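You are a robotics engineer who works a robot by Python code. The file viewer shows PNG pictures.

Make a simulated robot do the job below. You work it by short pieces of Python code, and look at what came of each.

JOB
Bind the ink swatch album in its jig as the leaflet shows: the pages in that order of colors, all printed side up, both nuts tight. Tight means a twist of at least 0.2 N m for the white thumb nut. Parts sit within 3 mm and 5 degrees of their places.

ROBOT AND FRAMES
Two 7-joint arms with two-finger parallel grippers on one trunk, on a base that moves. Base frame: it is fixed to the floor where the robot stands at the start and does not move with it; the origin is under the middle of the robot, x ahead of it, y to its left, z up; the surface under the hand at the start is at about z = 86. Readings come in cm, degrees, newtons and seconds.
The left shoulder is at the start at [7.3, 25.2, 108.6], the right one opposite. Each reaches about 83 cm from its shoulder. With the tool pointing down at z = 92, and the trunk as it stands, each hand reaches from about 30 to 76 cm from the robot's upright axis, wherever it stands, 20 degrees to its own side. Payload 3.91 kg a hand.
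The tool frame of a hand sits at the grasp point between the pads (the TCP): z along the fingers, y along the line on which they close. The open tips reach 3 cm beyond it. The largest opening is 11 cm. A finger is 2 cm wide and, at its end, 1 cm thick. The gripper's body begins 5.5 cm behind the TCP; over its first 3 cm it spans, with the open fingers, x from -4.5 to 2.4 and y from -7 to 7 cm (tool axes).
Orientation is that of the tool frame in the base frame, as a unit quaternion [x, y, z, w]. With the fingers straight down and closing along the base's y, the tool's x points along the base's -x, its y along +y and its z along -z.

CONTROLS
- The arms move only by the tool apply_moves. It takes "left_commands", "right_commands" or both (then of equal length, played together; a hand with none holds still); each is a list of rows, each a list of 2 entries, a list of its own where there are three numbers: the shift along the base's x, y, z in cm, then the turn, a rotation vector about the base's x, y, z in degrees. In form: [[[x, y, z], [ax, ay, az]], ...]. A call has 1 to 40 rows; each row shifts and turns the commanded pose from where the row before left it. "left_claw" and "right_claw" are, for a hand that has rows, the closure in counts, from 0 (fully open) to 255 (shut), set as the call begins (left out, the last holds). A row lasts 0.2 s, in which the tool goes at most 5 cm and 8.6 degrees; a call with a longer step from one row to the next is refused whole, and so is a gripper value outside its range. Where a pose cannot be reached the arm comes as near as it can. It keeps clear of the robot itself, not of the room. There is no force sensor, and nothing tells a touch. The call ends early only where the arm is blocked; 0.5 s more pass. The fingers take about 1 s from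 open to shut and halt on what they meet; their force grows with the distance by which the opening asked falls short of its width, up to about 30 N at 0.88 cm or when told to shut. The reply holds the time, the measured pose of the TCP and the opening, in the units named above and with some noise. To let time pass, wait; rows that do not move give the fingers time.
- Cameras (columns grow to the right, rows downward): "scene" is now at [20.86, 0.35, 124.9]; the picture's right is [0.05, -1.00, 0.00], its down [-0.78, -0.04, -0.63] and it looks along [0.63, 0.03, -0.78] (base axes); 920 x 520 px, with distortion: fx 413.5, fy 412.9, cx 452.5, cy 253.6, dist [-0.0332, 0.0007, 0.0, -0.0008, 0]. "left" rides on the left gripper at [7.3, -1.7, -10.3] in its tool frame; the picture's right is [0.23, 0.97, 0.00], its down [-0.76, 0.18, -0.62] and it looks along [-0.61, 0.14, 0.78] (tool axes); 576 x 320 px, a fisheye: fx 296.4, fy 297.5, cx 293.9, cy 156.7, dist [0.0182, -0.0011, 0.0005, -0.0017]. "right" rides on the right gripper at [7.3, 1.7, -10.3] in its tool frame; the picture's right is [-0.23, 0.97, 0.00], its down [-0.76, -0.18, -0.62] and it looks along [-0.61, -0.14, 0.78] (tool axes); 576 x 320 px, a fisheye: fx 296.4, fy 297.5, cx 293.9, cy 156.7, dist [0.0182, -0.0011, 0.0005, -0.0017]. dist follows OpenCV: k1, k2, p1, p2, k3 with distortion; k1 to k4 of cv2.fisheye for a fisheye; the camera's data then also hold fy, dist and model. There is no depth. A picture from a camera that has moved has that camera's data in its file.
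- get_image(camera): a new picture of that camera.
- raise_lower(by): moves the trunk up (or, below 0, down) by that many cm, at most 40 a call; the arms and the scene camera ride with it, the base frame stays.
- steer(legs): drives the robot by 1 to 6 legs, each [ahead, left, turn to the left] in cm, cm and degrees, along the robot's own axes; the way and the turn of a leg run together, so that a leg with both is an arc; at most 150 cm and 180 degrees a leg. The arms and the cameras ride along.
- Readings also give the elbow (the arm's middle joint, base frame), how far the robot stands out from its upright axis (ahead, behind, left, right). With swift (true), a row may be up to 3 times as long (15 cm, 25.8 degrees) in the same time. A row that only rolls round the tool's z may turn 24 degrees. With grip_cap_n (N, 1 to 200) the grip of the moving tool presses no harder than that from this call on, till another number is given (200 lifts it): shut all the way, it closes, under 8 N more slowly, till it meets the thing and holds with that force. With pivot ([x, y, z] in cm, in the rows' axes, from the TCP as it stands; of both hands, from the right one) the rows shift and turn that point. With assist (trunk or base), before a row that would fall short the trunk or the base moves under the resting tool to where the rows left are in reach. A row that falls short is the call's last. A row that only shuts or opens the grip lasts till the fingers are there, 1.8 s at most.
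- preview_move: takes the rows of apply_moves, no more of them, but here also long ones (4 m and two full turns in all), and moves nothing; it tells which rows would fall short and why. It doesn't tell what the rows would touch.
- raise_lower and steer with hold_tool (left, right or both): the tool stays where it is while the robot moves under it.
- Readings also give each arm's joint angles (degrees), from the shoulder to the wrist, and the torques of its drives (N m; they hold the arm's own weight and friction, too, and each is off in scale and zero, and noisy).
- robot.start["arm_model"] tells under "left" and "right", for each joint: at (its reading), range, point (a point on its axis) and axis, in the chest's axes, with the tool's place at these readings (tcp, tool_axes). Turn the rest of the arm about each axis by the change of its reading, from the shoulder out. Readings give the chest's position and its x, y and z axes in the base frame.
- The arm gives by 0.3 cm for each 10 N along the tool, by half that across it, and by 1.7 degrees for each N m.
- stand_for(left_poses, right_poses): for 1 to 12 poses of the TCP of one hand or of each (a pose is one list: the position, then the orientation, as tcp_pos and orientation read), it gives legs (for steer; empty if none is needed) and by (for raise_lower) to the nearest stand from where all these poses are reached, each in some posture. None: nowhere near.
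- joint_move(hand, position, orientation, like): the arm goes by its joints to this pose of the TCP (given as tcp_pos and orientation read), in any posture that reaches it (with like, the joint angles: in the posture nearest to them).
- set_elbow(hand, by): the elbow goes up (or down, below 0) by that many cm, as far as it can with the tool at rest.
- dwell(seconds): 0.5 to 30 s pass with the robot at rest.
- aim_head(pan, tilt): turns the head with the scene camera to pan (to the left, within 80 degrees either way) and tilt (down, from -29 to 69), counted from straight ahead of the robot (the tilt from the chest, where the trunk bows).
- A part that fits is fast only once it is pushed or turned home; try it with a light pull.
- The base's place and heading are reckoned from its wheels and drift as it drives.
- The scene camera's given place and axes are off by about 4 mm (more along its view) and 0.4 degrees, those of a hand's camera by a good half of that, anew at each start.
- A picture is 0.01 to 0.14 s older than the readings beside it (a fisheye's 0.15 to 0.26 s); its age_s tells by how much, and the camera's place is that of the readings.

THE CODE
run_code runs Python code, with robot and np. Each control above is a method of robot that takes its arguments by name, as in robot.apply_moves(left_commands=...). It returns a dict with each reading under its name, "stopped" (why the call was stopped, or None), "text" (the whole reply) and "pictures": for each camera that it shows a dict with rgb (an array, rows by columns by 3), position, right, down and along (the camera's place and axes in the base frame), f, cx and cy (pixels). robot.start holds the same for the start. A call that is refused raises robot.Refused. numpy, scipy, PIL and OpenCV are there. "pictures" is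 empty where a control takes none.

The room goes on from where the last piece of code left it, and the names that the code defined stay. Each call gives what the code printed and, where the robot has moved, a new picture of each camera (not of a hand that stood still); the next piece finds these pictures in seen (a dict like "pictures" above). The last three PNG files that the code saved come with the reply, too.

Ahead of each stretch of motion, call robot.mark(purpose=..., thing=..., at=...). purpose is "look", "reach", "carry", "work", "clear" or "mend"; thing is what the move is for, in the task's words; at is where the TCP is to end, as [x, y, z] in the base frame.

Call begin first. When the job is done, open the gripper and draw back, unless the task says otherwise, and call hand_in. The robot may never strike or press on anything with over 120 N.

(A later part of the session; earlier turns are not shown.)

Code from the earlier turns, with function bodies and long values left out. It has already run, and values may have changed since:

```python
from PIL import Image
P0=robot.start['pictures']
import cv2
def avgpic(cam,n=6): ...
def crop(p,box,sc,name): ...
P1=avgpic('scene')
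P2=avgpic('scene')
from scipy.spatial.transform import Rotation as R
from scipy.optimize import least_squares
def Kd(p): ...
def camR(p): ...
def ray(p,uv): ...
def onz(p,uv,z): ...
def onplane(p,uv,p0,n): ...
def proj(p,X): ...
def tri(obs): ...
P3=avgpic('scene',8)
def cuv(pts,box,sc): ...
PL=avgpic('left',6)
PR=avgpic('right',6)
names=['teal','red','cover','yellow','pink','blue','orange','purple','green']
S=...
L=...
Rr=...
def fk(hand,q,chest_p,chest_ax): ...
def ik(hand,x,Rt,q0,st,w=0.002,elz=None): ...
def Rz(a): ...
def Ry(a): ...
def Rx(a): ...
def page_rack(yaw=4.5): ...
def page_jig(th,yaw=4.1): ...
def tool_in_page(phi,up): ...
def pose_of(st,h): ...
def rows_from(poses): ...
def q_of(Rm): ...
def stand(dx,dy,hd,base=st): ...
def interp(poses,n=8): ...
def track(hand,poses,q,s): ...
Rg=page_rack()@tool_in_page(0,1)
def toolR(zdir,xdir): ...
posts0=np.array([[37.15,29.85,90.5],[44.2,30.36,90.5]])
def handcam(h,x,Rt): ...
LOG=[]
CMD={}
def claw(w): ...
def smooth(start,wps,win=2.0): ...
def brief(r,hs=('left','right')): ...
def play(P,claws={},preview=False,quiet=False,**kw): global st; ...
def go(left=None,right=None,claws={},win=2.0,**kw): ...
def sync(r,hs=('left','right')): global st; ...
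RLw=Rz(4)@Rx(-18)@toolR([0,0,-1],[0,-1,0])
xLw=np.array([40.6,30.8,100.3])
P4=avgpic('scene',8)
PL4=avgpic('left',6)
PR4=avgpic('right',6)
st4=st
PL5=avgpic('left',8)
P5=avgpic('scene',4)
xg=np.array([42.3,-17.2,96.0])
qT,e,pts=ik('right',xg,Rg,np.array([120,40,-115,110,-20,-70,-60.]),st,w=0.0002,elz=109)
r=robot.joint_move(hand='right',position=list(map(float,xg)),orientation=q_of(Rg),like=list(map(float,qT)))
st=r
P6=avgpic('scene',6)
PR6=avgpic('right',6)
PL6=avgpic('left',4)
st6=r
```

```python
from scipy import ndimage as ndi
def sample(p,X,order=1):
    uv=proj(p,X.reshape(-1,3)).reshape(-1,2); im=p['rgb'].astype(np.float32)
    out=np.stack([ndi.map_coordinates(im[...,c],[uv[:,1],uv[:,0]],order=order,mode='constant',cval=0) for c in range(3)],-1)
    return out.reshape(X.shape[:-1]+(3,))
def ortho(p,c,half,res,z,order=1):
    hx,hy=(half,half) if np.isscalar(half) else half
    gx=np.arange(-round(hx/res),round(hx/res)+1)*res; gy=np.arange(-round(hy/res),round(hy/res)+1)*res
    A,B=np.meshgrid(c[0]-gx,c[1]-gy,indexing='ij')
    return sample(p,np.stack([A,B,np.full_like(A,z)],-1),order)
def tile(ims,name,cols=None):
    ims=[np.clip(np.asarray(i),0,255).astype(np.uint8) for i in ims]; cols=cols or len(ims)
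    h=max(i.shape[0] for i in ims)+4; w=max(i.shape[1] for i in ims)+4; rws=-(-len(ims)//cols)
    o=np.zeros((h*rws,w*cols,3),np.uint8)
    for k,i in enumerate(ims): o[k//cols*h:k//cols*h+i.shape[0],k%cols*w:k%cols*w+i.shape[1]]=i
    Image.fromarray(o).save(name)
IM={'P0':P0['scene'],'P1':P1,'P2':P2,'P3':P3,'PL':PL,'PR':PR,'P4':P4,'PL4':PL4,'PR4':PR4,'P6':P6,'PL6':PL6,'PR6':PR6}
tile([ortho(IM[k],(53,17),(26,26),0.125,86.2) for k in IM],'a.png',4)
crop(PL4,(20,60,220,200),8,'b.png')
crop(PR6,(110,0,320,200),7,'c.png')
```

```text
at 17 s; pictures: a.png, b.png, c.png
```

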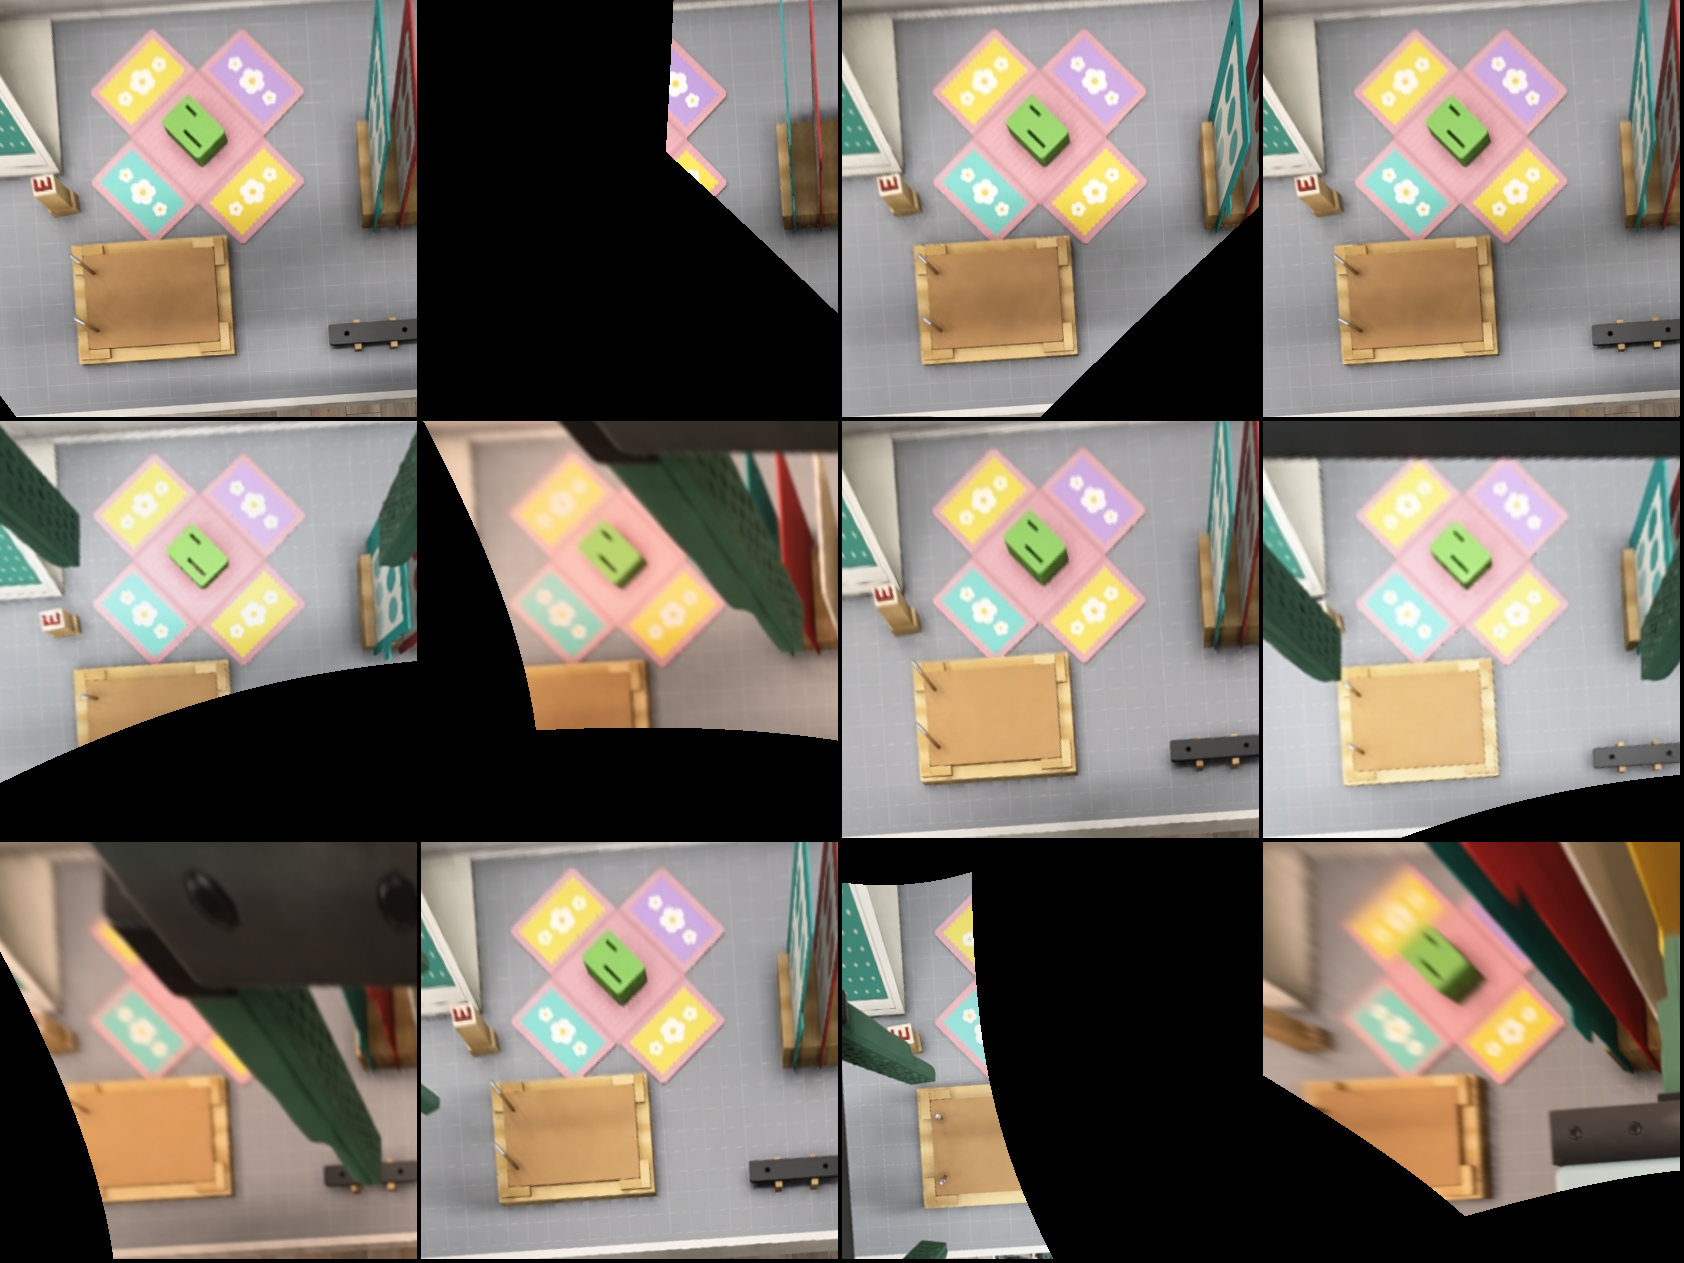

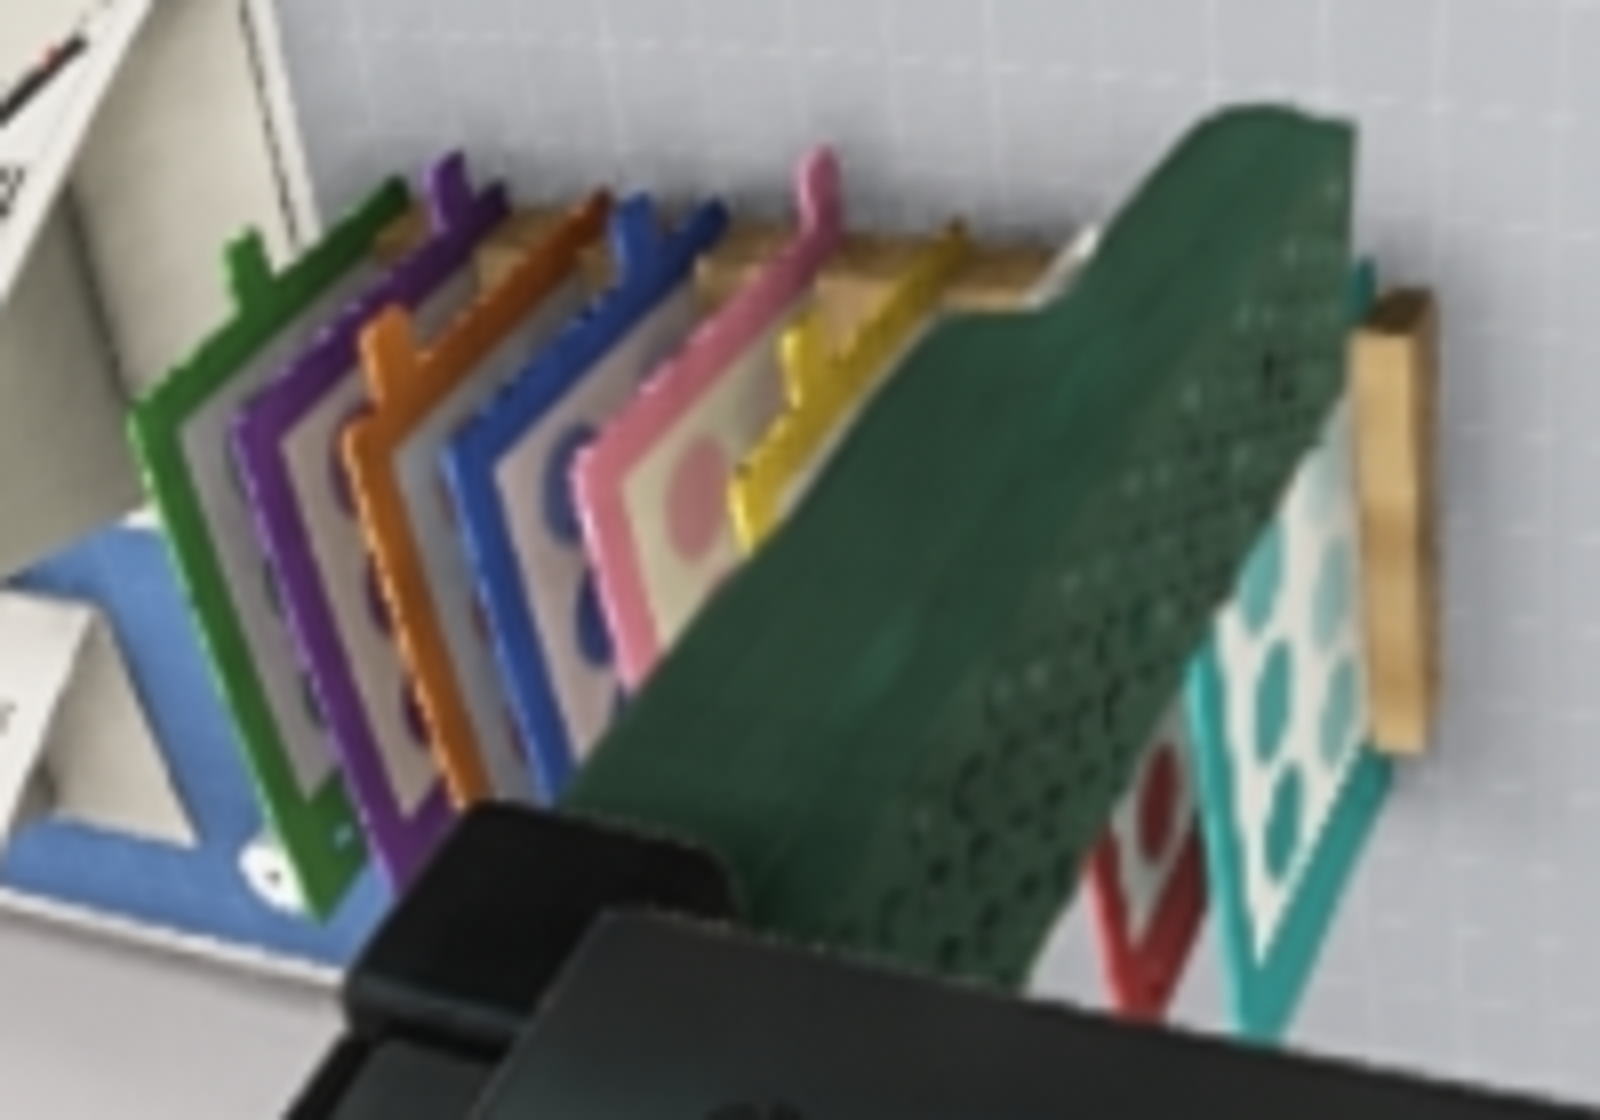

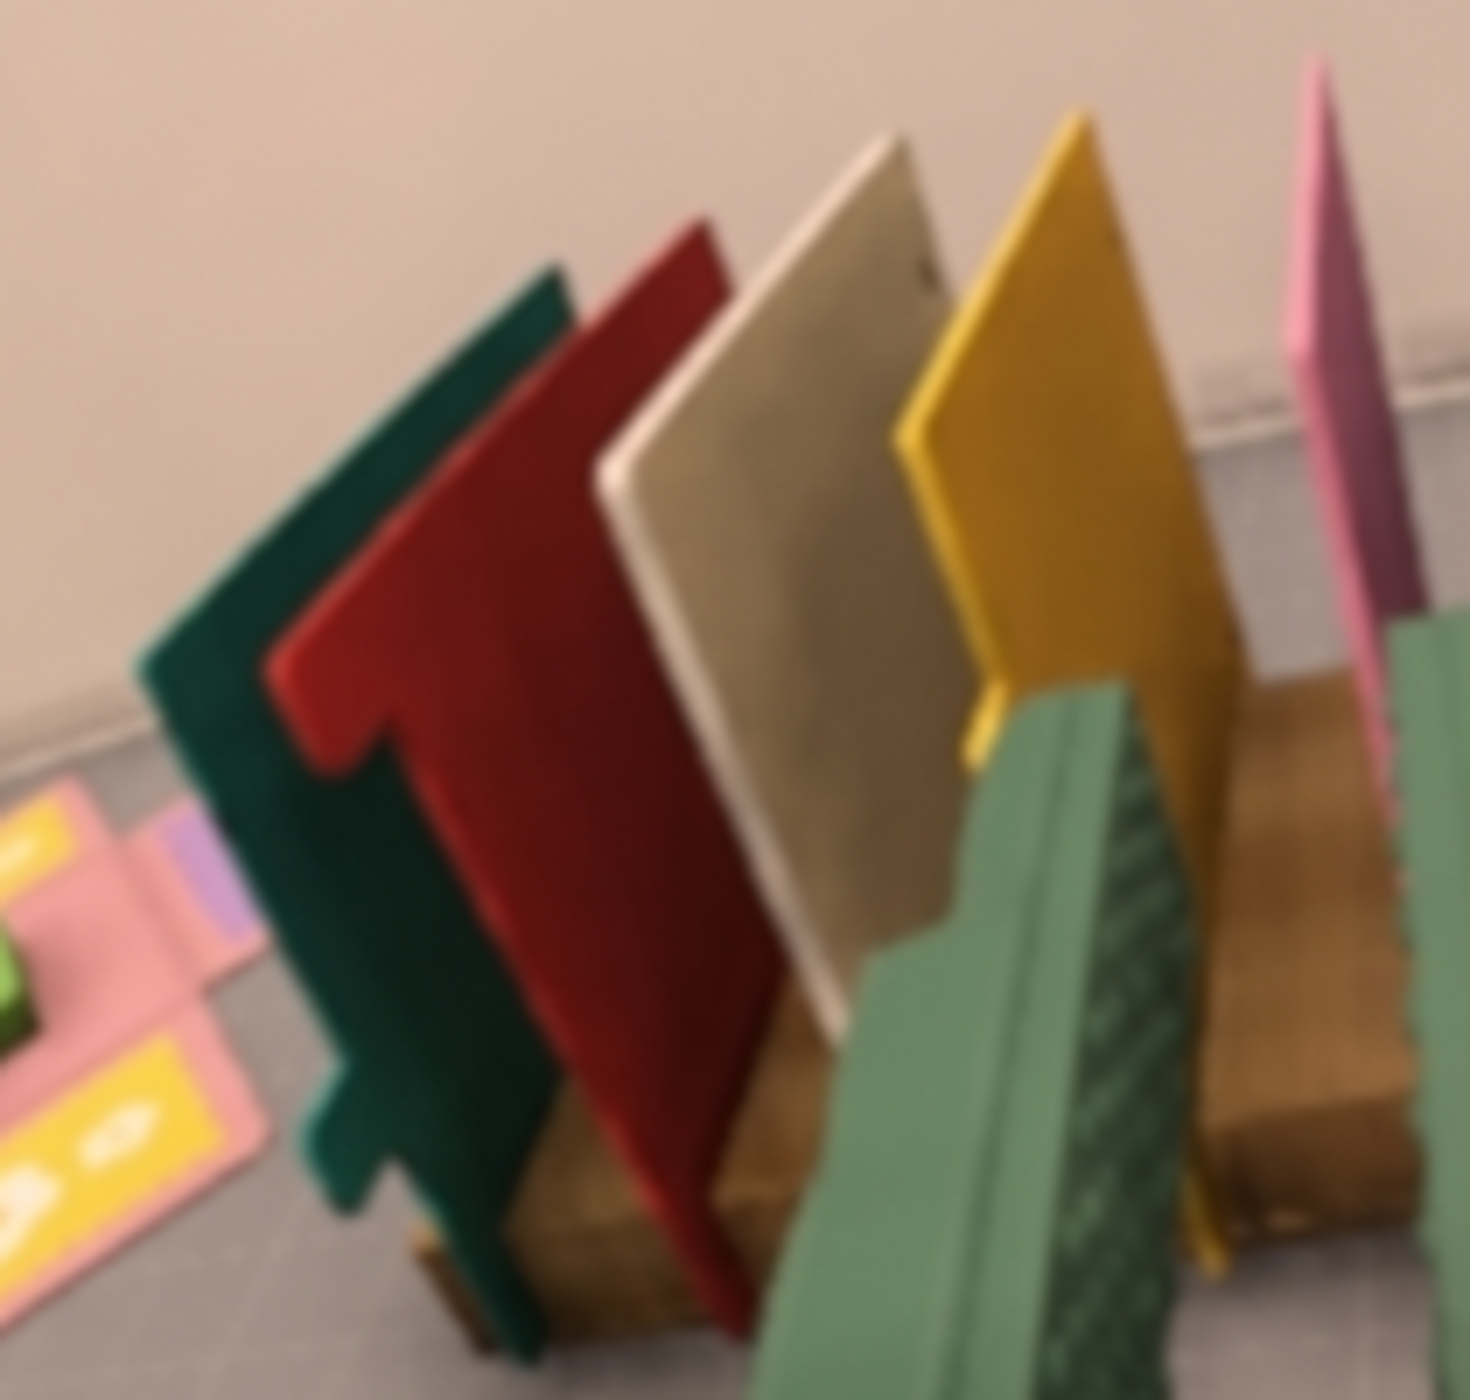

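```python
def add(key,img,pt,box,sc,sg=0.6): O.append((key,img,cuv(pt,box,sc),sg))
O=[]
for k in S:
    for n,v in S[k].items(): add((k,n),'P3',v,(500,100),5)
for k in L:
    for n,v in L[k].items(): add((k,n),'PL',v,(10,0),8)
for k in Rr:
    for n,v in Rr[k].items(): add((k,n),'PR',v,(210,55),7,0.9)
for k,d in dict(ft=dict(teal=(557,262),red=(703,217),cover=(893,133),yellow=(1082,110),pink=(1318,55)),nt=dict(teal=(146,668),cover=(608,478),yellow=(907,437),pink=(1302,355)),nb=dict(teal=(530,1367),yellow=(1218,1275))).items():
    for n,v in d.items(): add((k,n),'PR6',v,(110,0),7,0.9)
for k,d in dict(ft=dict(blue=(985,8)),nt=dict(blue=(1041,125),orange=(1168,100),purple=(1305,88),green=(1433,75)),nb=dict(orange=(1192,490),purple=(1298,470),green=(1403,452))).items():
    for n,v in d.items(): add((k,n),'PR6',v,(0,0),3,1.2)
for k,d in dict(ft=dict(zip(names,[(281,109),(350,113),(440,106),(513,120),(605,124),(688,127),(757,132),(839,137),(920,141)])),nt=dict(teal=(306,320),cover=(497,315),yellow=(583,326),pink=(694,330),blue=(791,337),orange=(874,343),purple=(970,346),green=(1068,351)),nb=dict(teal=(255,553),red=(337,556),cover=(420,561),yellow=(503,564),green=(919,587))).items():
    for n,v in d.items(): add((k,n),'P6',v,(460,40),3.5)
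for k,d in dict(nt=dict(green=(137,415),purple=(240,428),orange=(352,435),blue=(450,447),pink=(582,460),yellow=(738,480)),nb=dict(green=(400,180),purple=(500,184),orange=(607,190),blue=(720,200),yellow=(960,222)),ft=dict(green=(322,925))).items():
    for n,v in d.items(): add((k,n),'PL4',v,(20,60),8)
IM['PL5']=PL5
add('t0','PL5',(1458,525),(224,65),14,.5); add('t1','PL5',(183,258),(224,65),14,.5); add('b0','PL5',(1360,425),(224,65),14,.7); add('b1','PL5',(243,190),(224,65),14,.7)
add('t0','P2',(338,742),(390,295),14); add('t1','P2',(920,258),(390,295),14); add('b0','P2',(365,1000),(390,295),14); add('b1','P2',(922,505),(390,295),14)
add('t0','P3',(250,505),(140,240),6); add('t1','P3',(438,160),(140,240),6); add('b0','P3',(342,595),(140,240),6); add('b1','P3',(511,263),(140,240),6)
add('t1','PL',(1282,358),(310,0),10); add('b1','PL',(1196,302),(310,0),10)
add('nutR','P1',(430,348),(330,200),12,.4); add('nutR','PL',(233,978),(10,0),8,.4); add('nutR','PL4',(273,877),(20,60),8,.4); add('nutR','P6',(1018,248),(460,40),3.5,.5)
def match(ref,p,c,z,half=2.0,srch=1.0,res=0.04,blur=0.12):
    T=ortho(ref,c,half,res,z,3); I=ortho(p,c,half+srch,res,z,3)
    if (I.sum(-1)==0).mean()>0.02: return None,0
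    T=cv2.GaussianBlur(T,(0,0),blur/res); I=cv2.GaussianBlur(I,(0,0),blur/res)
    m=cv2.matchTemplate(I,T,cv2.TM_CCOEFF_NORMED); i,j=np.unravel_index(m.argmax(),m.shape); n=m.shape[0]//2
    if min(i,j)==0 or max(i,j)==m.shape[0]-1: return None,0
    di=0.5*(m[i-1,j]-m[i+1,j])/(m[i-1,j]-2*m[i,j]+m[i+1,j]); dj=0.5*(m[i,j-1]-m[i,j+1])/(m[i,j-1]-2*m[i,j]+m[i,j+1])
    return np.array([c[0]-(i+di-n)*res,c[1]-(j+dj-n)*res,z]),m.max()
def o2w(px,py): return (79-py*0.125,43-px*0.125)
feat={'f1':(o2w(142,81),86.2,2.2),'f2':(o2w(252,81),86.2,2.2),'f3':(o2w(142,191),86.2,2.2),'f4':(o2w(252,191),86.2,2.2),
      'bh0':(onz(P3,[491,383.5],87.7)[:2],87.7,0.7),'bh1':(onz(P3,[566,388.5],87.7)[:2],87.7,0.7),
      'm1':((28.6,42.0),86.0,2.0)}
feat.pop('m1')
for k,(c,z,h) in feat.items():
    out=[]
    for nm,p in IM.items():
        X,sc=match(P3,p,c,z,h,0.9)
        if X is not None and sc>0.8: O.append((k,nm,proj(p,X),0.3 if 'R' not in nm else 0.45)); out.append('%s %.2f %s'%(nm,sc,(X[:2]-c).round(2)))
    print(k,np.round(c,2),out)
def rotv(v): return R.from_rotvec(np.radians(v)).as_matrix()
def camtype(nm): return 'left' if 'L' in nm else 'right' if 'R' in nm else 'scene'
def corr(p,m,e=None,B=None):
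    q=dict(p); Rc=camR(p); pos=np.array(p['position'])+Rc@m[:3]; Rc=Rc@rotv(m[3:])
    if e is not None: pos=pos+e[:3]; Rc=rotv(e[3:])@Rc
    if B is not None: M=Rz(B[2]); pos=M@pos+[B[0],B[1],0]; Rc=M@Rc
    q['position']=pos; q['right'],q['down'],q['along']=Rc.T; return q
standA={'P0','P1','P2','P3','PL','PR'}
def BA(O,IM):
    from collections import Counter
    cnt=Counter(o[0] for o in O); O=[o for o in O if cnt[o[0]]>1]
    keys=sorted({o[0] for o in O},key=str); ims=sorted({o[1] for o in O})
    X0=[]
    for k in keys:
        ob=[(IM[o[1]],o[2]) for o in O if o[0]==k]; X0.append(tri(ob)[0])
    grp={i:([keys.index(o[0]) for o in O if o[1]==i],np.array([o[2] for o in O if o[1]==i]),np.array([o[3] for o in O if o[1]==i])) for i in ims}
    ct=['scene','left','right']; n0=21+6*len(ims)
    sig=np.r_[[.3,.3,.5,.3,.3,.3],[.17,.17,.25,.17,.17,.17],[.17,.17,.25,.17,.17,.17],[.4,.4,.4],np.tile([.05,.05,.05,.08,.08,.08],len(ims))]
    def cams(v): return {i:corr(IM[i],v[6*ct.index(camtype(i)):][:6],v[21+6*j:27+6*j],v[18:21] if i in standA else None) for j,i in enumerate(ims)}
    def f(v):
        X=v[n0:].reshape(-1,3); C=cams(v); e=[v[:n0]/sig]
        for i in ims:
            id_,uv,sg=grp[i]; e.append(((proj(C[i],X[id_]).reshape(-1,2)-uv)/sg[:,None]).ravel())
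        return np.concatenate(e)
    s=least_squares(f,np.r_[np.zeros(n0),np.ravel(X0)],loss='soft_l1',f_scale=2)
    v=s.x; sd=np.sqrt(np.diag(np.linalg.inv(s.jac.T@s.jac)))
    print('rms',np.sqrt(np.mean(s.fun[n0:]**2)))
    for j,c in enumerate(ct): print(c,v[6*j:6*j+6],'+-',sd[6*j:6*j+6])
    print('base',v[18:21])
    for j,i in enumerate(ims): print(' ',i,v[21+6*j:27+6*j])
    return {c:v[6*j:6*j+6] for j,c in enumerate(ct)},dict(zip(keys,v[n0:].reshape(-1,3))),cams(v)
MNT,PT,CC=BA(O,IM)
for k,v in PT.items(): print(k,v)
```

```text
f1 [68.88 25.25] ['P0 1.00 [-0.01  0.03]', 'P2 1.00 [0.04 0.01]', 'P3 1.00 [ 0. -0.]', 'PL 0.99 [-0.3  -0.28]', 'PR 0.97 [-0.11  0.16]', 'P4 0.99 [0.29 0.1 ]', 'PL4 0.99 [-0.31 -0.3 ]', 'P6 0.99 [0.43 0.16]']
f2 [68.88 11.5 ] ['P0 1.00 [0.   0.03]', 'P2 0.99 [-0.   -0.05]', 'P3 1.00 [ 0. -0.]', 'PL 0.98 [-0.37 -0.18]', 'P4 0.99 [0.28 0.09]', 'PL4 0.98 [-0.41 -0.22]', 'P6 0.99 [0.41 0.11]']
f3 [55.12 25.25] ['P0 1.00 [-0.01  0.02]', 'P2 1.00 [0.01 0.02]', 'P3 1.00 [-0. -0.]', 'PL 0.99 [-0.13 -0.15]', 'PR 0.95 [-0.11  0.3 ]', 'P4 0.98 [0.23 0.12]', 'PL4 0.97 [-0.15 -0.18]', 'PR4 0.92 [0.28 0.08]', 'P6 0.98 [0.31 0.17]']
f4 [55.12 11.5 ] ['P0 1.00 [0.02 0.02]', 'P2 1.00 [-0.02 -0.02]', 'P3 1.00 [-0. -0.]', 'PL 0.99 [-0.17 -0.09]', 'PR 0.97 [-0.23  0.15]', 'P4 0.98 [0.25 0.1 ]', 'PL4 0.97 [-0.21 -0.15]', 'P6 0.98 [0.33 0.11]', 'PR6 0.94 [0.22 0.55]']
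bh0 [36.7 -0.3] ['P0 1.00 [0.03 0.02]', 'P3 1.00 [-0.  0.]', 'P4 0.99 [0.12 0.11]', 'PL4 0.99 [-0.04  0.04]', 'PR4 0.91 [-0.02 -0.04]', 'P6 1.00 [0.16 0.09]']
bh1 [37.17 -7.26] ['P0 1.00 [ 0.02 -0.  ]', 'P3 1.00 [0. 0.]', 'P4 1.00 [0.12 0.08]', 'PL4 0.98 [-0.06  0.06]', 'PR4 0.97 [-0.09 -0.11]', 'P6 0.99 [0.15 0.06]']
rms 0.3999902380981607
scene [ 0.14  0.15  0.07 -0.09  0.03  0.25] +- [0.09 0.1  0.1  0.11 0.1  0.09]
left [ 0.04 -0.05 -0.13 -0.06 -0.14  0.04] +- [0.09 0.09 0.11 0.12 0.11 0.1 ]
right [ 0.01 -0.05  0.47 -0.08  0.06 -0.23] +- [0.06 0.07 0.12 0.12 0.09 0.11]
base [ 0.11  0.02 -0.07]
  P0 [-0.    0.    0.    0.01 -0.   -0.  ]
  P1 [-0.    0.   -0.01  0.02  0.03  0.  ]
  P2 [ 0.    0.01  0.01  0.01 -0.04  0.02]
  P3 [ 0.    0.01 -0.    0.02 -0.02  0.03]
  P4 [-0.01 -0.02  0.   -0.01 -0.01 -0.02]
  P6 [ 0.01 -0.   -0.01  0.01  0.05 -0.05]
  PL [-0.   -0.02 -0.01 -0.01  0.02 -0.01]
  PL4 [ 0.01  0.    0.02 -0.02 -0.05 -0.02]
  PL5 [-0.01 -0.01 -0.   -0.01  0.02  0.  ]
  PR [ 0.01 -0.    0.02  0.   -0.02 -0.04]
  PR4 [-0.03  0.01 -0.    0.03  0.04  0.02]
  PR6 [ 0.03  0.01 -0.02 -0.07  0.02  0.06]
('ft', 'blue') [ 64.94 -19.18  97.3 ]
('ft', 'cover') [64.22 -9.34 97.78]
('ft', 'green') [ 65.65 -28.39  97.19]
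('ft', 'orange') [ 65.2  -21.94  97.23]
('ft', 'pink') [ 64.76 -15.95  97.32]
('ft', 'purple') [ 65.36 -25.15  97.23]
('ft', 'red') [64.04 -5.92 97.32]
('ft', 'teal') [63.95 -3.21 97.32]
('ft', 'yellow') [ 64.44 -12.3   97.35]
('h', 'blue') [ 63.57 -18.93  95.65]
('h', 'orange') [ 63.87 -21.8   95.45]
('h', 'pink') [ 63.33 -15.77  95.75]
('h', 'purple') [ 64.19 -25.14  95.38]
('h', 'yellow') [ 63.52 -12.34  95.36]
('nb', 'blue') [ 50.64 -19.7   86.62]
('nb', 'cover') [ 50.2  -10.25  86.41]
('nb', 'green') [ 51.32 -29.4   86.56]
('nb', 'orange') [ 50.97 -22.99  86.4 ]
('nb', 'purple') [ 51.05 -26.05  86.62]
('nb', 'red') [49.88 -7.01 86.6 ]
('nb', 'teal') [49.66 -3.81 86.55]
('nb', 'yellow') [ 50.24 -13.38  86.59]
('nt', 'blue') [ 50.68 -20.02  97.28]
('nt', 'cover') [ 49.99 -10.18  97.77]
('nt', 'green') [ 51.13 -29.    97.39]
('nt', 'orange') [ 50.8  -22.72  97.32]
('nt', 'pink') [ 50.44 -16.8   97.33]
('nt', 'purple') [ 51.02 -25.87  97.33]
('nt', 'teal') [49.69 -4.07 97.25]
('nt', 'yellow') [ 50.22 -13.1   97.38]
b0 [37.46 30.   86.95]
b1 [44.41 30.38 87.13]
bh0 [36.74 -0.41 87.44]
bh1 [37.17 -7.41 87.42]
f1 [68.62 24.81 86.32]
f2 [68.52 11.15 86.32]
f3 [55.1  24.98 86.2 ]
f4 [55.01 11.26 86.21]
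nutR [ 75.77 -40.41  87.63]
t0 [37.42 30.   90.16]
t1 [44.4  30.39 90.29]
at 17 s; pictures: none, as the robot has not moved
```

```python
from PIL import ImageDraw
def C(p,cam): return corr(p,MNT[cam])
def pic(cam,n=6): return C(avgpic(cam,n),cam)
def overlay(p,box,sc,name,pts=(),lines=(),col=(255,0,0),ret=False):
    im=Image.fromarray(p['rgb']).crop(box); im=im.resize((int(im.width*sc),int(im.height*sc)),Image.BICUBIC); d=ImageDraw.Draw(im)
    T=lambda X:(proj(p,X).reshape(-1,2)-box[:2]+0.5)*sc-0.5
    for Ln in lines: d.line([tuple(u) for u in T(Ln)],fill=col,width=1)
    if len(pts):
        for u in T(pts): d.line([u[0]-5,u[1],u[0]+5,u[1]],fill=col); d.line([u[0],u[1]-5,u[0],u[1]+5],fill=col)
    if ret: return np.array(im)
    im.save(name)
def circ(c,n,r,k=40):
    n=np.array(n,float)/np.linalg.norm(n); a=np.cross(n,[0.3,0.5,0.81]); a/=np.linalg.norm(a); b=np.cross(n,a); t=np.linspace(0,2*np.pi,k)
    return np.array(c)+r*(np.outer(np.cos(t),a)+np.outer(np.sin(t),b))
x,Rt=pose_of(st6,'right')
for cam in (PR6,C(PR6,'right')):
    for uv in cuv([(1127,682),(1388,627)],(110,0),7):
        print(Rt.T@(onplane(cam,uv,x+Rt@[0,0,3.0],Rt[:,2])-x))
xx,RR,pts,axs=fk('right',st6['right_joint angles'],st6['chest position'],st6['chest axes']); print(xx-x,pts[5],axs[5],axs[4])
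a6=axs[5]*np.sign(axs[5][2]); w=pts[5]
ln=[circ(w+a6*s,a6,3.5) for s in (-4,0,4)]+[circ(x+Rt@[0,0,s],Rt[:,2],4.0) for s in (-12,-14.5)]
fa=(pts[4]-w)/np.linalg.norm(pts[4]-w); ln+=[circ(w+fa*s,fa,6.0) for s in (10,)]
ln+=[np.array([x+Rt@v for v in [(2.4,-7,-5.5),(2.4,7,-5.5),(-4.5,7,-5.5),(-4.5,-7,-5.5),(2.4,-7,-5.5)]])]
overlay(C(P6,'scene'),(600,140,920,480),3.5,'a.png',[w,x,x+Rt@[1,.82,3],x+Rt@[1,-.82,3],x+Rt@[7.3,1.7,-10.3]],ln)
```

```text
[ 0.92 -1.24  3.  ]
[0.92 0.68 3.  ]
[ 0.83 -1.22  3.  ]
[0.84 0.65 3.  ]
[-0.04  0.08 -0.01] [ 23.38 -18.74  96.17] [-0.03  0.35  0.93] [ 0.06  0.93 -0.35]
at 17 s; pictures: a.png
```

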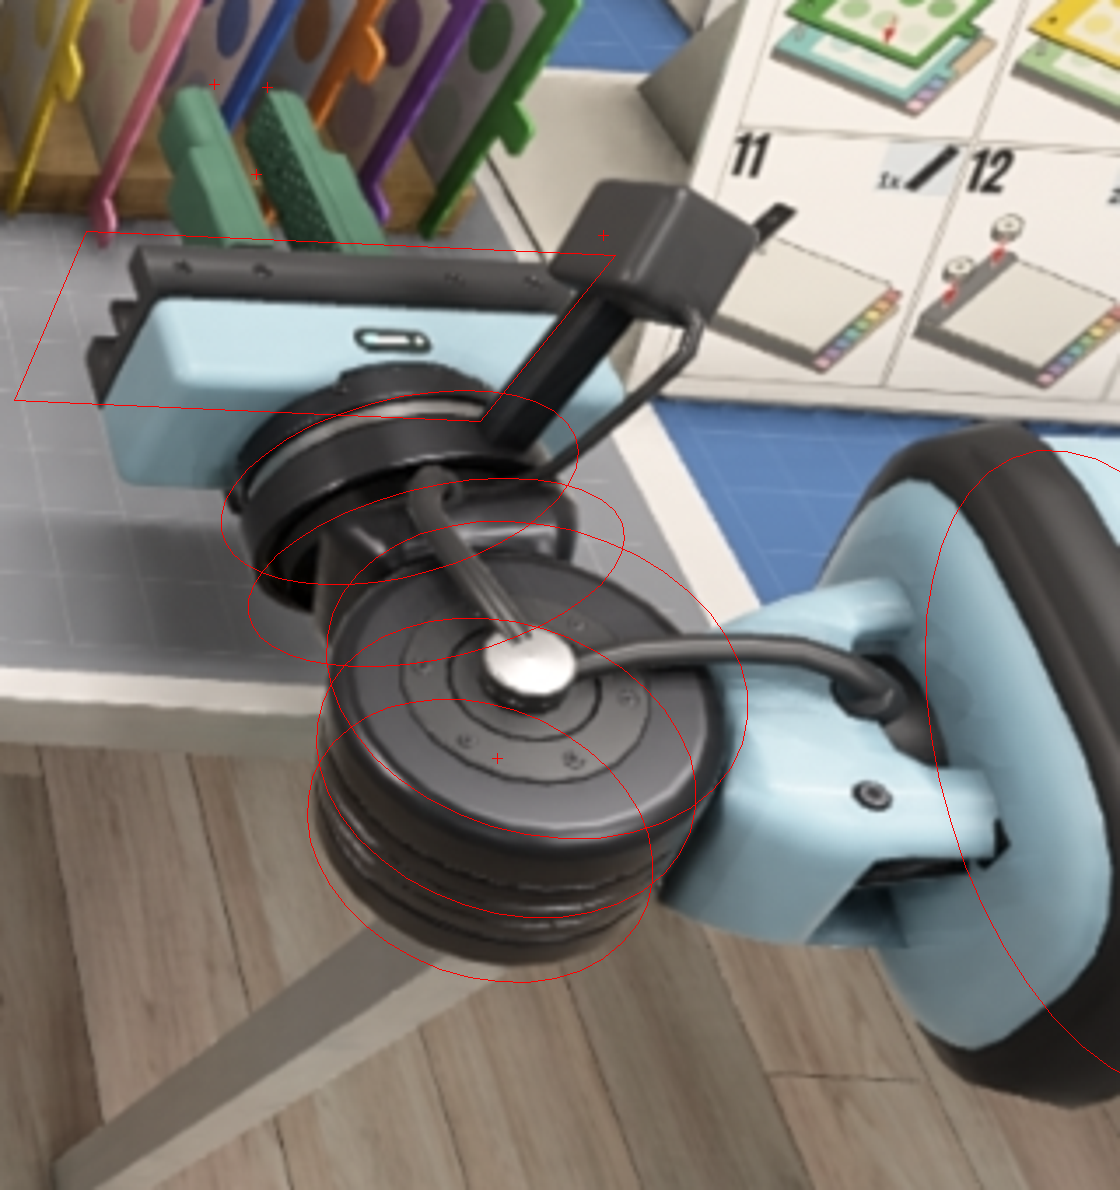

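```python
crop(PR6,(230,75,370,225),8,'a.png'); crop(PR,(140,50,470,200),5,'b.png')
for cam,h,stt,uvs in ((PR6,'right',st6,[(103.5,255.5),(164.5,253.5),(392.3,226.2),(486.5,205)]),(PL6,'left',st6,[(113.3,206),(205,226),(422.3,253),(481,254.5)])):
    x,Rt=pose_of(stt,h)
    print(h,Rt.T@(cam['position']-x),Rt.T@camR(cam))
    for c in (cam,C(cam,h)):
        print([ (Rt.T@(onplane(c,uv,x+Rt@[2.4,0,0],Rt[:,0])-x)).round(2).tolist() for uv in uvs])
```

```text
right [  7.29   1.45 -10.42] [[-0.23 -0.76 -0.61]
 [ 0.97 -0.18 -0.14]
 [ 0.   -0.62  0.78]]
[[2.4, -4.96, -6.87], [2.4, -2.82, -6.87], [2.4, 2.33, -6.89], [2.4, 4.46, -6.89]]
[[2.4, -4.63, -6.69], [2.4, -2.63, -6.68], [2.4, 2.25, -6.67], [2.4, 4.27, -6.66]]
left [  7.33  -1.86 -10.35] [[ 0.23 -0.76 -0.61]
 [ 0.97  0.18  0.14]
 [-0.   -0.63  0.78]]
[[2.4, -4.6, -6.77], [2.4, -2.55, -6.77], [2.4, 2.42, -6.79], [2.4, 4.48, -6.78]]
[[2.4, -4.67, -6.76], [2.4, -2.57, -6.77], [2.4, 2.51, -6.79], [2.4, 4.61, -6.77]]
at 17 s; pictures: a.png, b.png
```

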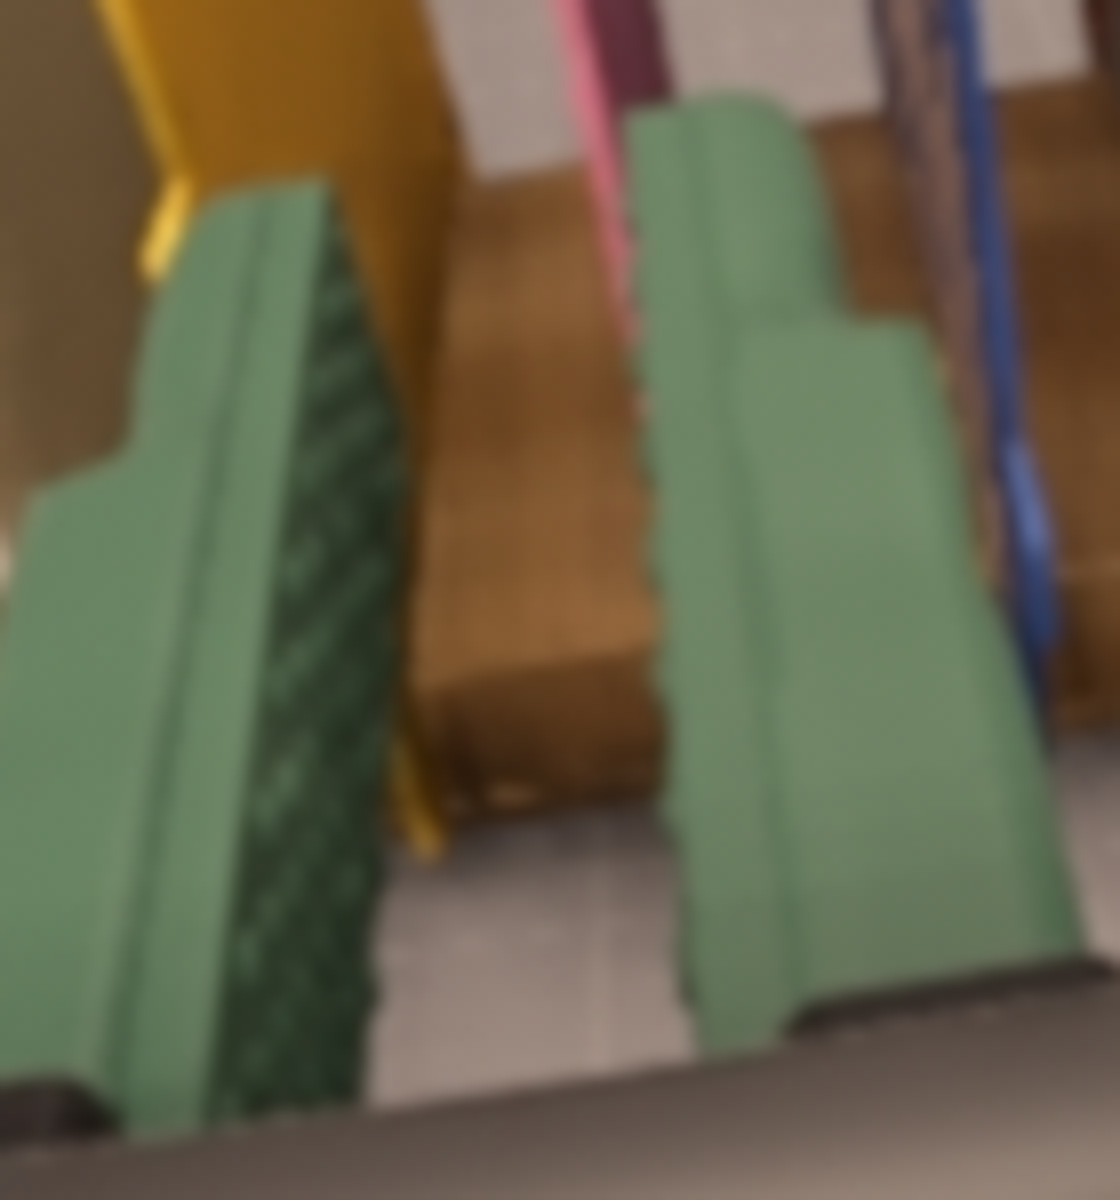

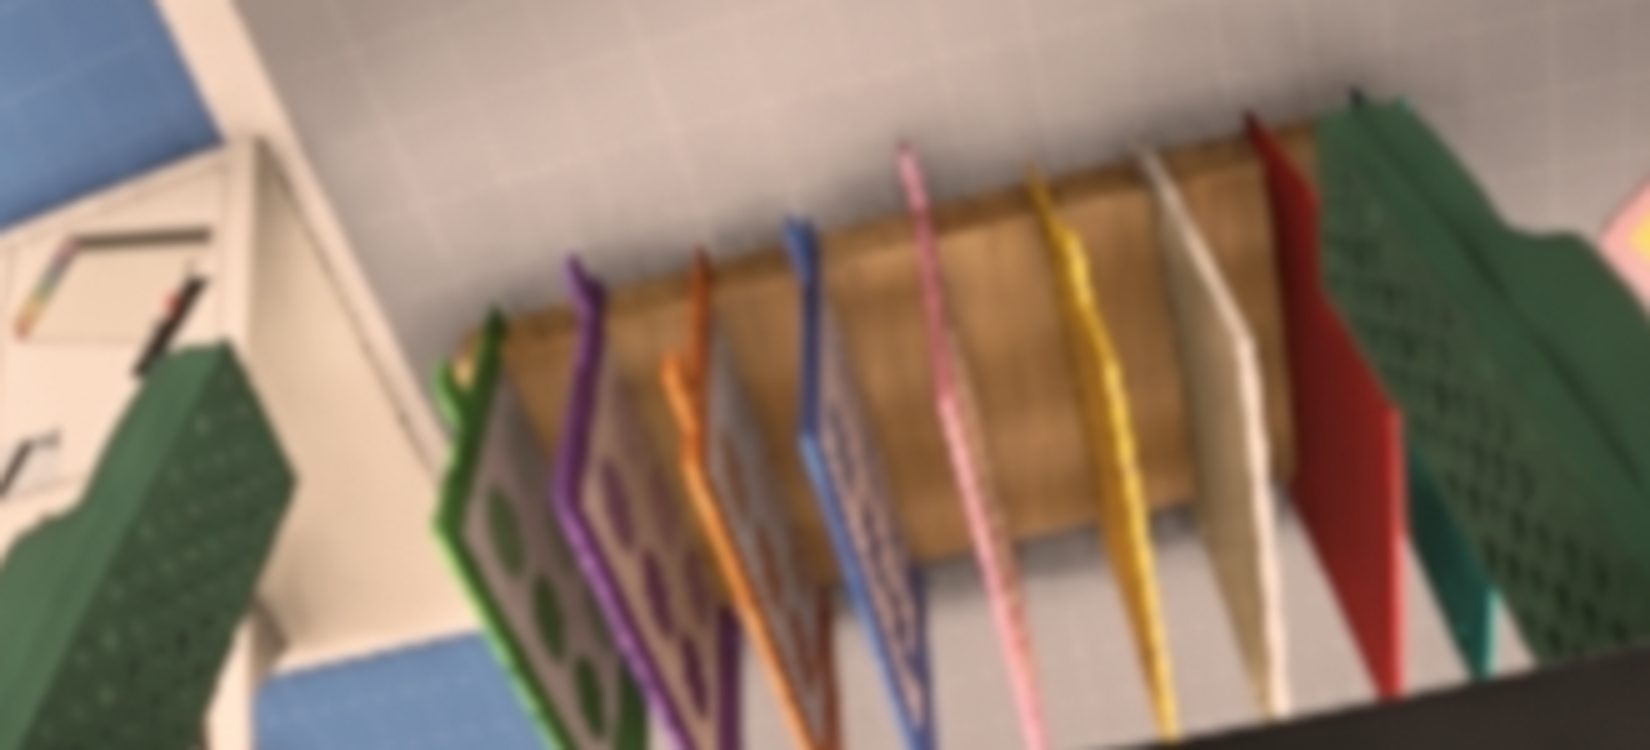

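```python
st5=LOG[-1]
for nm,cam,h,stt in (('PR',PR,'right',robot.start),('PR4',PR4,'right',st4),('PR6',PR6,'right',st6),('PL',PL,'left',robot.start),('PL4',PL4,'left',st4),('PL5',PL5,'left',st5),('PL6',PL6,'left',st6)):
    x,Rt=pose_of(stt,h); xx,RR,_,_=fk(h,stt[h+'_joint angles'],stt['chest position'],stt['chest axes'])
    print(nm,Rt.T@(cam['position']-x),(Rt.T@camR(cam))[:,2].round(4).tolist(),'fk',RR.T@(cam['position']-xx))
for p in (P4,P5,P6,PL5,PL6): print(p['position'],np.round(p['along'],4).tolist(),np.round(p['right'],4).tolist())
def shift(a,b,box):
    g=lambda p:cv2.cvtColor(p['rgb'][box[1]:box[3],box[0]:box[2]],cv2.COLOR_RGB2GRAY).astype(np.float32)
    W=np.eye(2,3,dtype=np.float32); cv2.findTransformECC(g(a),g(b),W,cv2.MOTION_TRANSLATION); return W[:,2]
for a,b in ((P4,P5),(P4,P6)):
    X=PT['f4']; print('img',shift(a,b,(300,90,490,200)),'pred',proj(b,X)-proj(a,X))
X=PT['t1']; print('img',shift(PL5,PL6,(195,50,385,140)),'pred',proj(PL6,X)-proj(PL5,X))
```

```text
PR [  7.41   1.75 -10.35] [-0.6089, -0.1411, 0.7806] fk [  7.52   1.77 -10.27]
PR4 [  7.38   1.59 -10.27] [-0.6076, -0.1415, 0.7815] fk [  7.35   1.74 -10.2 ]
PR6 [  7.29   1.45 -10.42] [-0.6056, -0.1406, 0.7833] fk [  7.34   1.53 -10.36]
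PL [  7.09  -1.61 -10.06] [-0.6062, 0.1404, 0.7828] fk [  7.2   -1.63 -10.05]
PL4 [  7.34  -1.75 -10.14] [-0.6073, 0.1409, 0.7819] fk [  7.33  -1.77 -10.1 ]
PL5 [  7.34  -1.83 -10.24] [-0.607, 0.1431, 0.7817] fk [  7.3   -1.76 -10.19]
PL6 [  7.33  -1.86 -10.35] [-0.6088, 0.1421, 0.7805] fk [  7.25  -1.76 -10.22]
[  6.83   1.17 125.03] [0.6359, 0.0917, -0.7663] [0.1426, -0.9898, -0.0001]
[  6.82   1.18 124.83] [0.6363, 0.0916, -0.766] [0.1426, -0.9898, 0.0]
[  6.78   1.17 124.94] [0.6364, 0.0917, -0.7659] [0.1426, -0.9898, 0.0]
[ 42.46  27.19 112.09] [-0.1611, 0.3301, -0.9301] [-0.9577, -0.2799, 0.0665]
[ 42.48  27.17 112.27] [-0.1596, 0.3305, -0.9302] [-0.9578, -0.2801, 0.0648]
img [-0.23 -1.12] pred [-0.02 -0.92]
img [-0.06 -0.84] pred [ 0.01 -0.42]
img [0.63 0.66] pred [ 1.   -0.01]
at 17 s; pictures: none, as the robot has not moved
```

```python
CAMT={'right':(np.array([7.33,1.70,-10.3]),None),'left':(np.array([7.33,-1.74,-10.25]),None)}
for h,sg in (('right',1),('left',-1)):
    M=np.array([[-0.2266*sg,0.974,0],[-0.7614,-0.1774*sg,-0.6235],[-0.6073,-0.1411*sg,0.7818]]).T; u,_,vt=np.linalg.svd(M); CAMT[h]=(CAMT[h][0],u@vt)
def tool_from(p,h):
    Rt=camR(p)@CAMT[h][1].T; return p['position']-Rt@CAMT[h][0],Rt
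def true_pose(h): return tool_from(robot.get_image(camera=h)['pictures'][h],h)
def offs(h):
    x,Rt=true_pose(h); return x-CMD[h][0],np.degrees(R.from_matrix(Rt@CMD[h][1].T).as_rotvec())
print(offs('right'),offs('left'))
YAWR=3.5
slot_y={n:-3.82-3.19*i for i,n in enumerate(names)}
top_y={n:PT['nt',n][1] for n in names if n!='red'}; top_y['red']=PT['ft','red'][1]-0.86
def rack_grasp(n,z=92.8,back=0.7):
    f=(z-86.5)/10.9; y=slot_y[n]*(1-f)+top_y[n]*f; x=49.66+0.0612*(-3.85-y)
    return np.array([x,y,z])-back*Rz(YAWR)[:,0]
Rg=page_rack(YAWR)@tool_in_page(0,1); ex=Rz(YAWR)[:,0]
for n in names: print(n,rack_grasp(n),round(top_y[n]-slot_y[n],2))
o,_=offs('right'); g=rack_grasp('pink')-o
go(right=[(g-4.2*ex+[0,0,0.2],Rg,2.5),(g,Rg,1.5)])
print(offs('right'), true_pose('right')[0], rack_grasp('pink'))
PRg=pic('right'); crop(PRg,(170,0,430,230),6,'a.png')
```

```text
(array([-0.06,  0.13,  0.1 ]), array([0.07, 0.26, 0.06])) (array([-0.06,  0.11, -0.03]), array([ 0.29, -0.22, -0.19]))
teal [48.97 -4.01 92.8 ] -0.25
red [49.15 -6.92 92.8 ] 0.23
cover [ 49.35 -10.23  92.8 ] 0.02
yellow [ 49.53 -13.27  92.8 ] 0.29
pink [ 49.75 -16.75  92.8 ] -0.22
blue [ 49.94 -19.96  92.8 ] -0.25
orange [ 50.12 -22.86  92.8 ] 0.24
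purple [ 50.32 -26.03  92.8 ] 0.28
green [ 50.51 -29.19  92.8 ] 0.34
t 18.2 stopped None base [-13.87, 0.22, 0.2] chest [-8.47, 0.14, 109.43]
  right [ 49.78 -16.92  92.68] w 1.65 err [-0.03 -0.04 -0.02] [0.15 0.25 0.07] 
    q [119.1, 39.1, -116.3, 110.9, -19.9, -72.9, -63.8] tq [16.14, -0.22, 8.28, 1.21, -0.81, -0.33, 0.15] elb [20.79, -43.87, 106.27]
   ["right joints allow a turn about the tool's z of: [360.0, -130.0]"]
(array([-0.03, -0.09,  0.09]), array([0.12, 0.13, 0.14])) [ 49.78 -16.97  92.79] [ 49.75 -16.75  92.8 ]
at 18 s; pictures: scene, right, a.png
```

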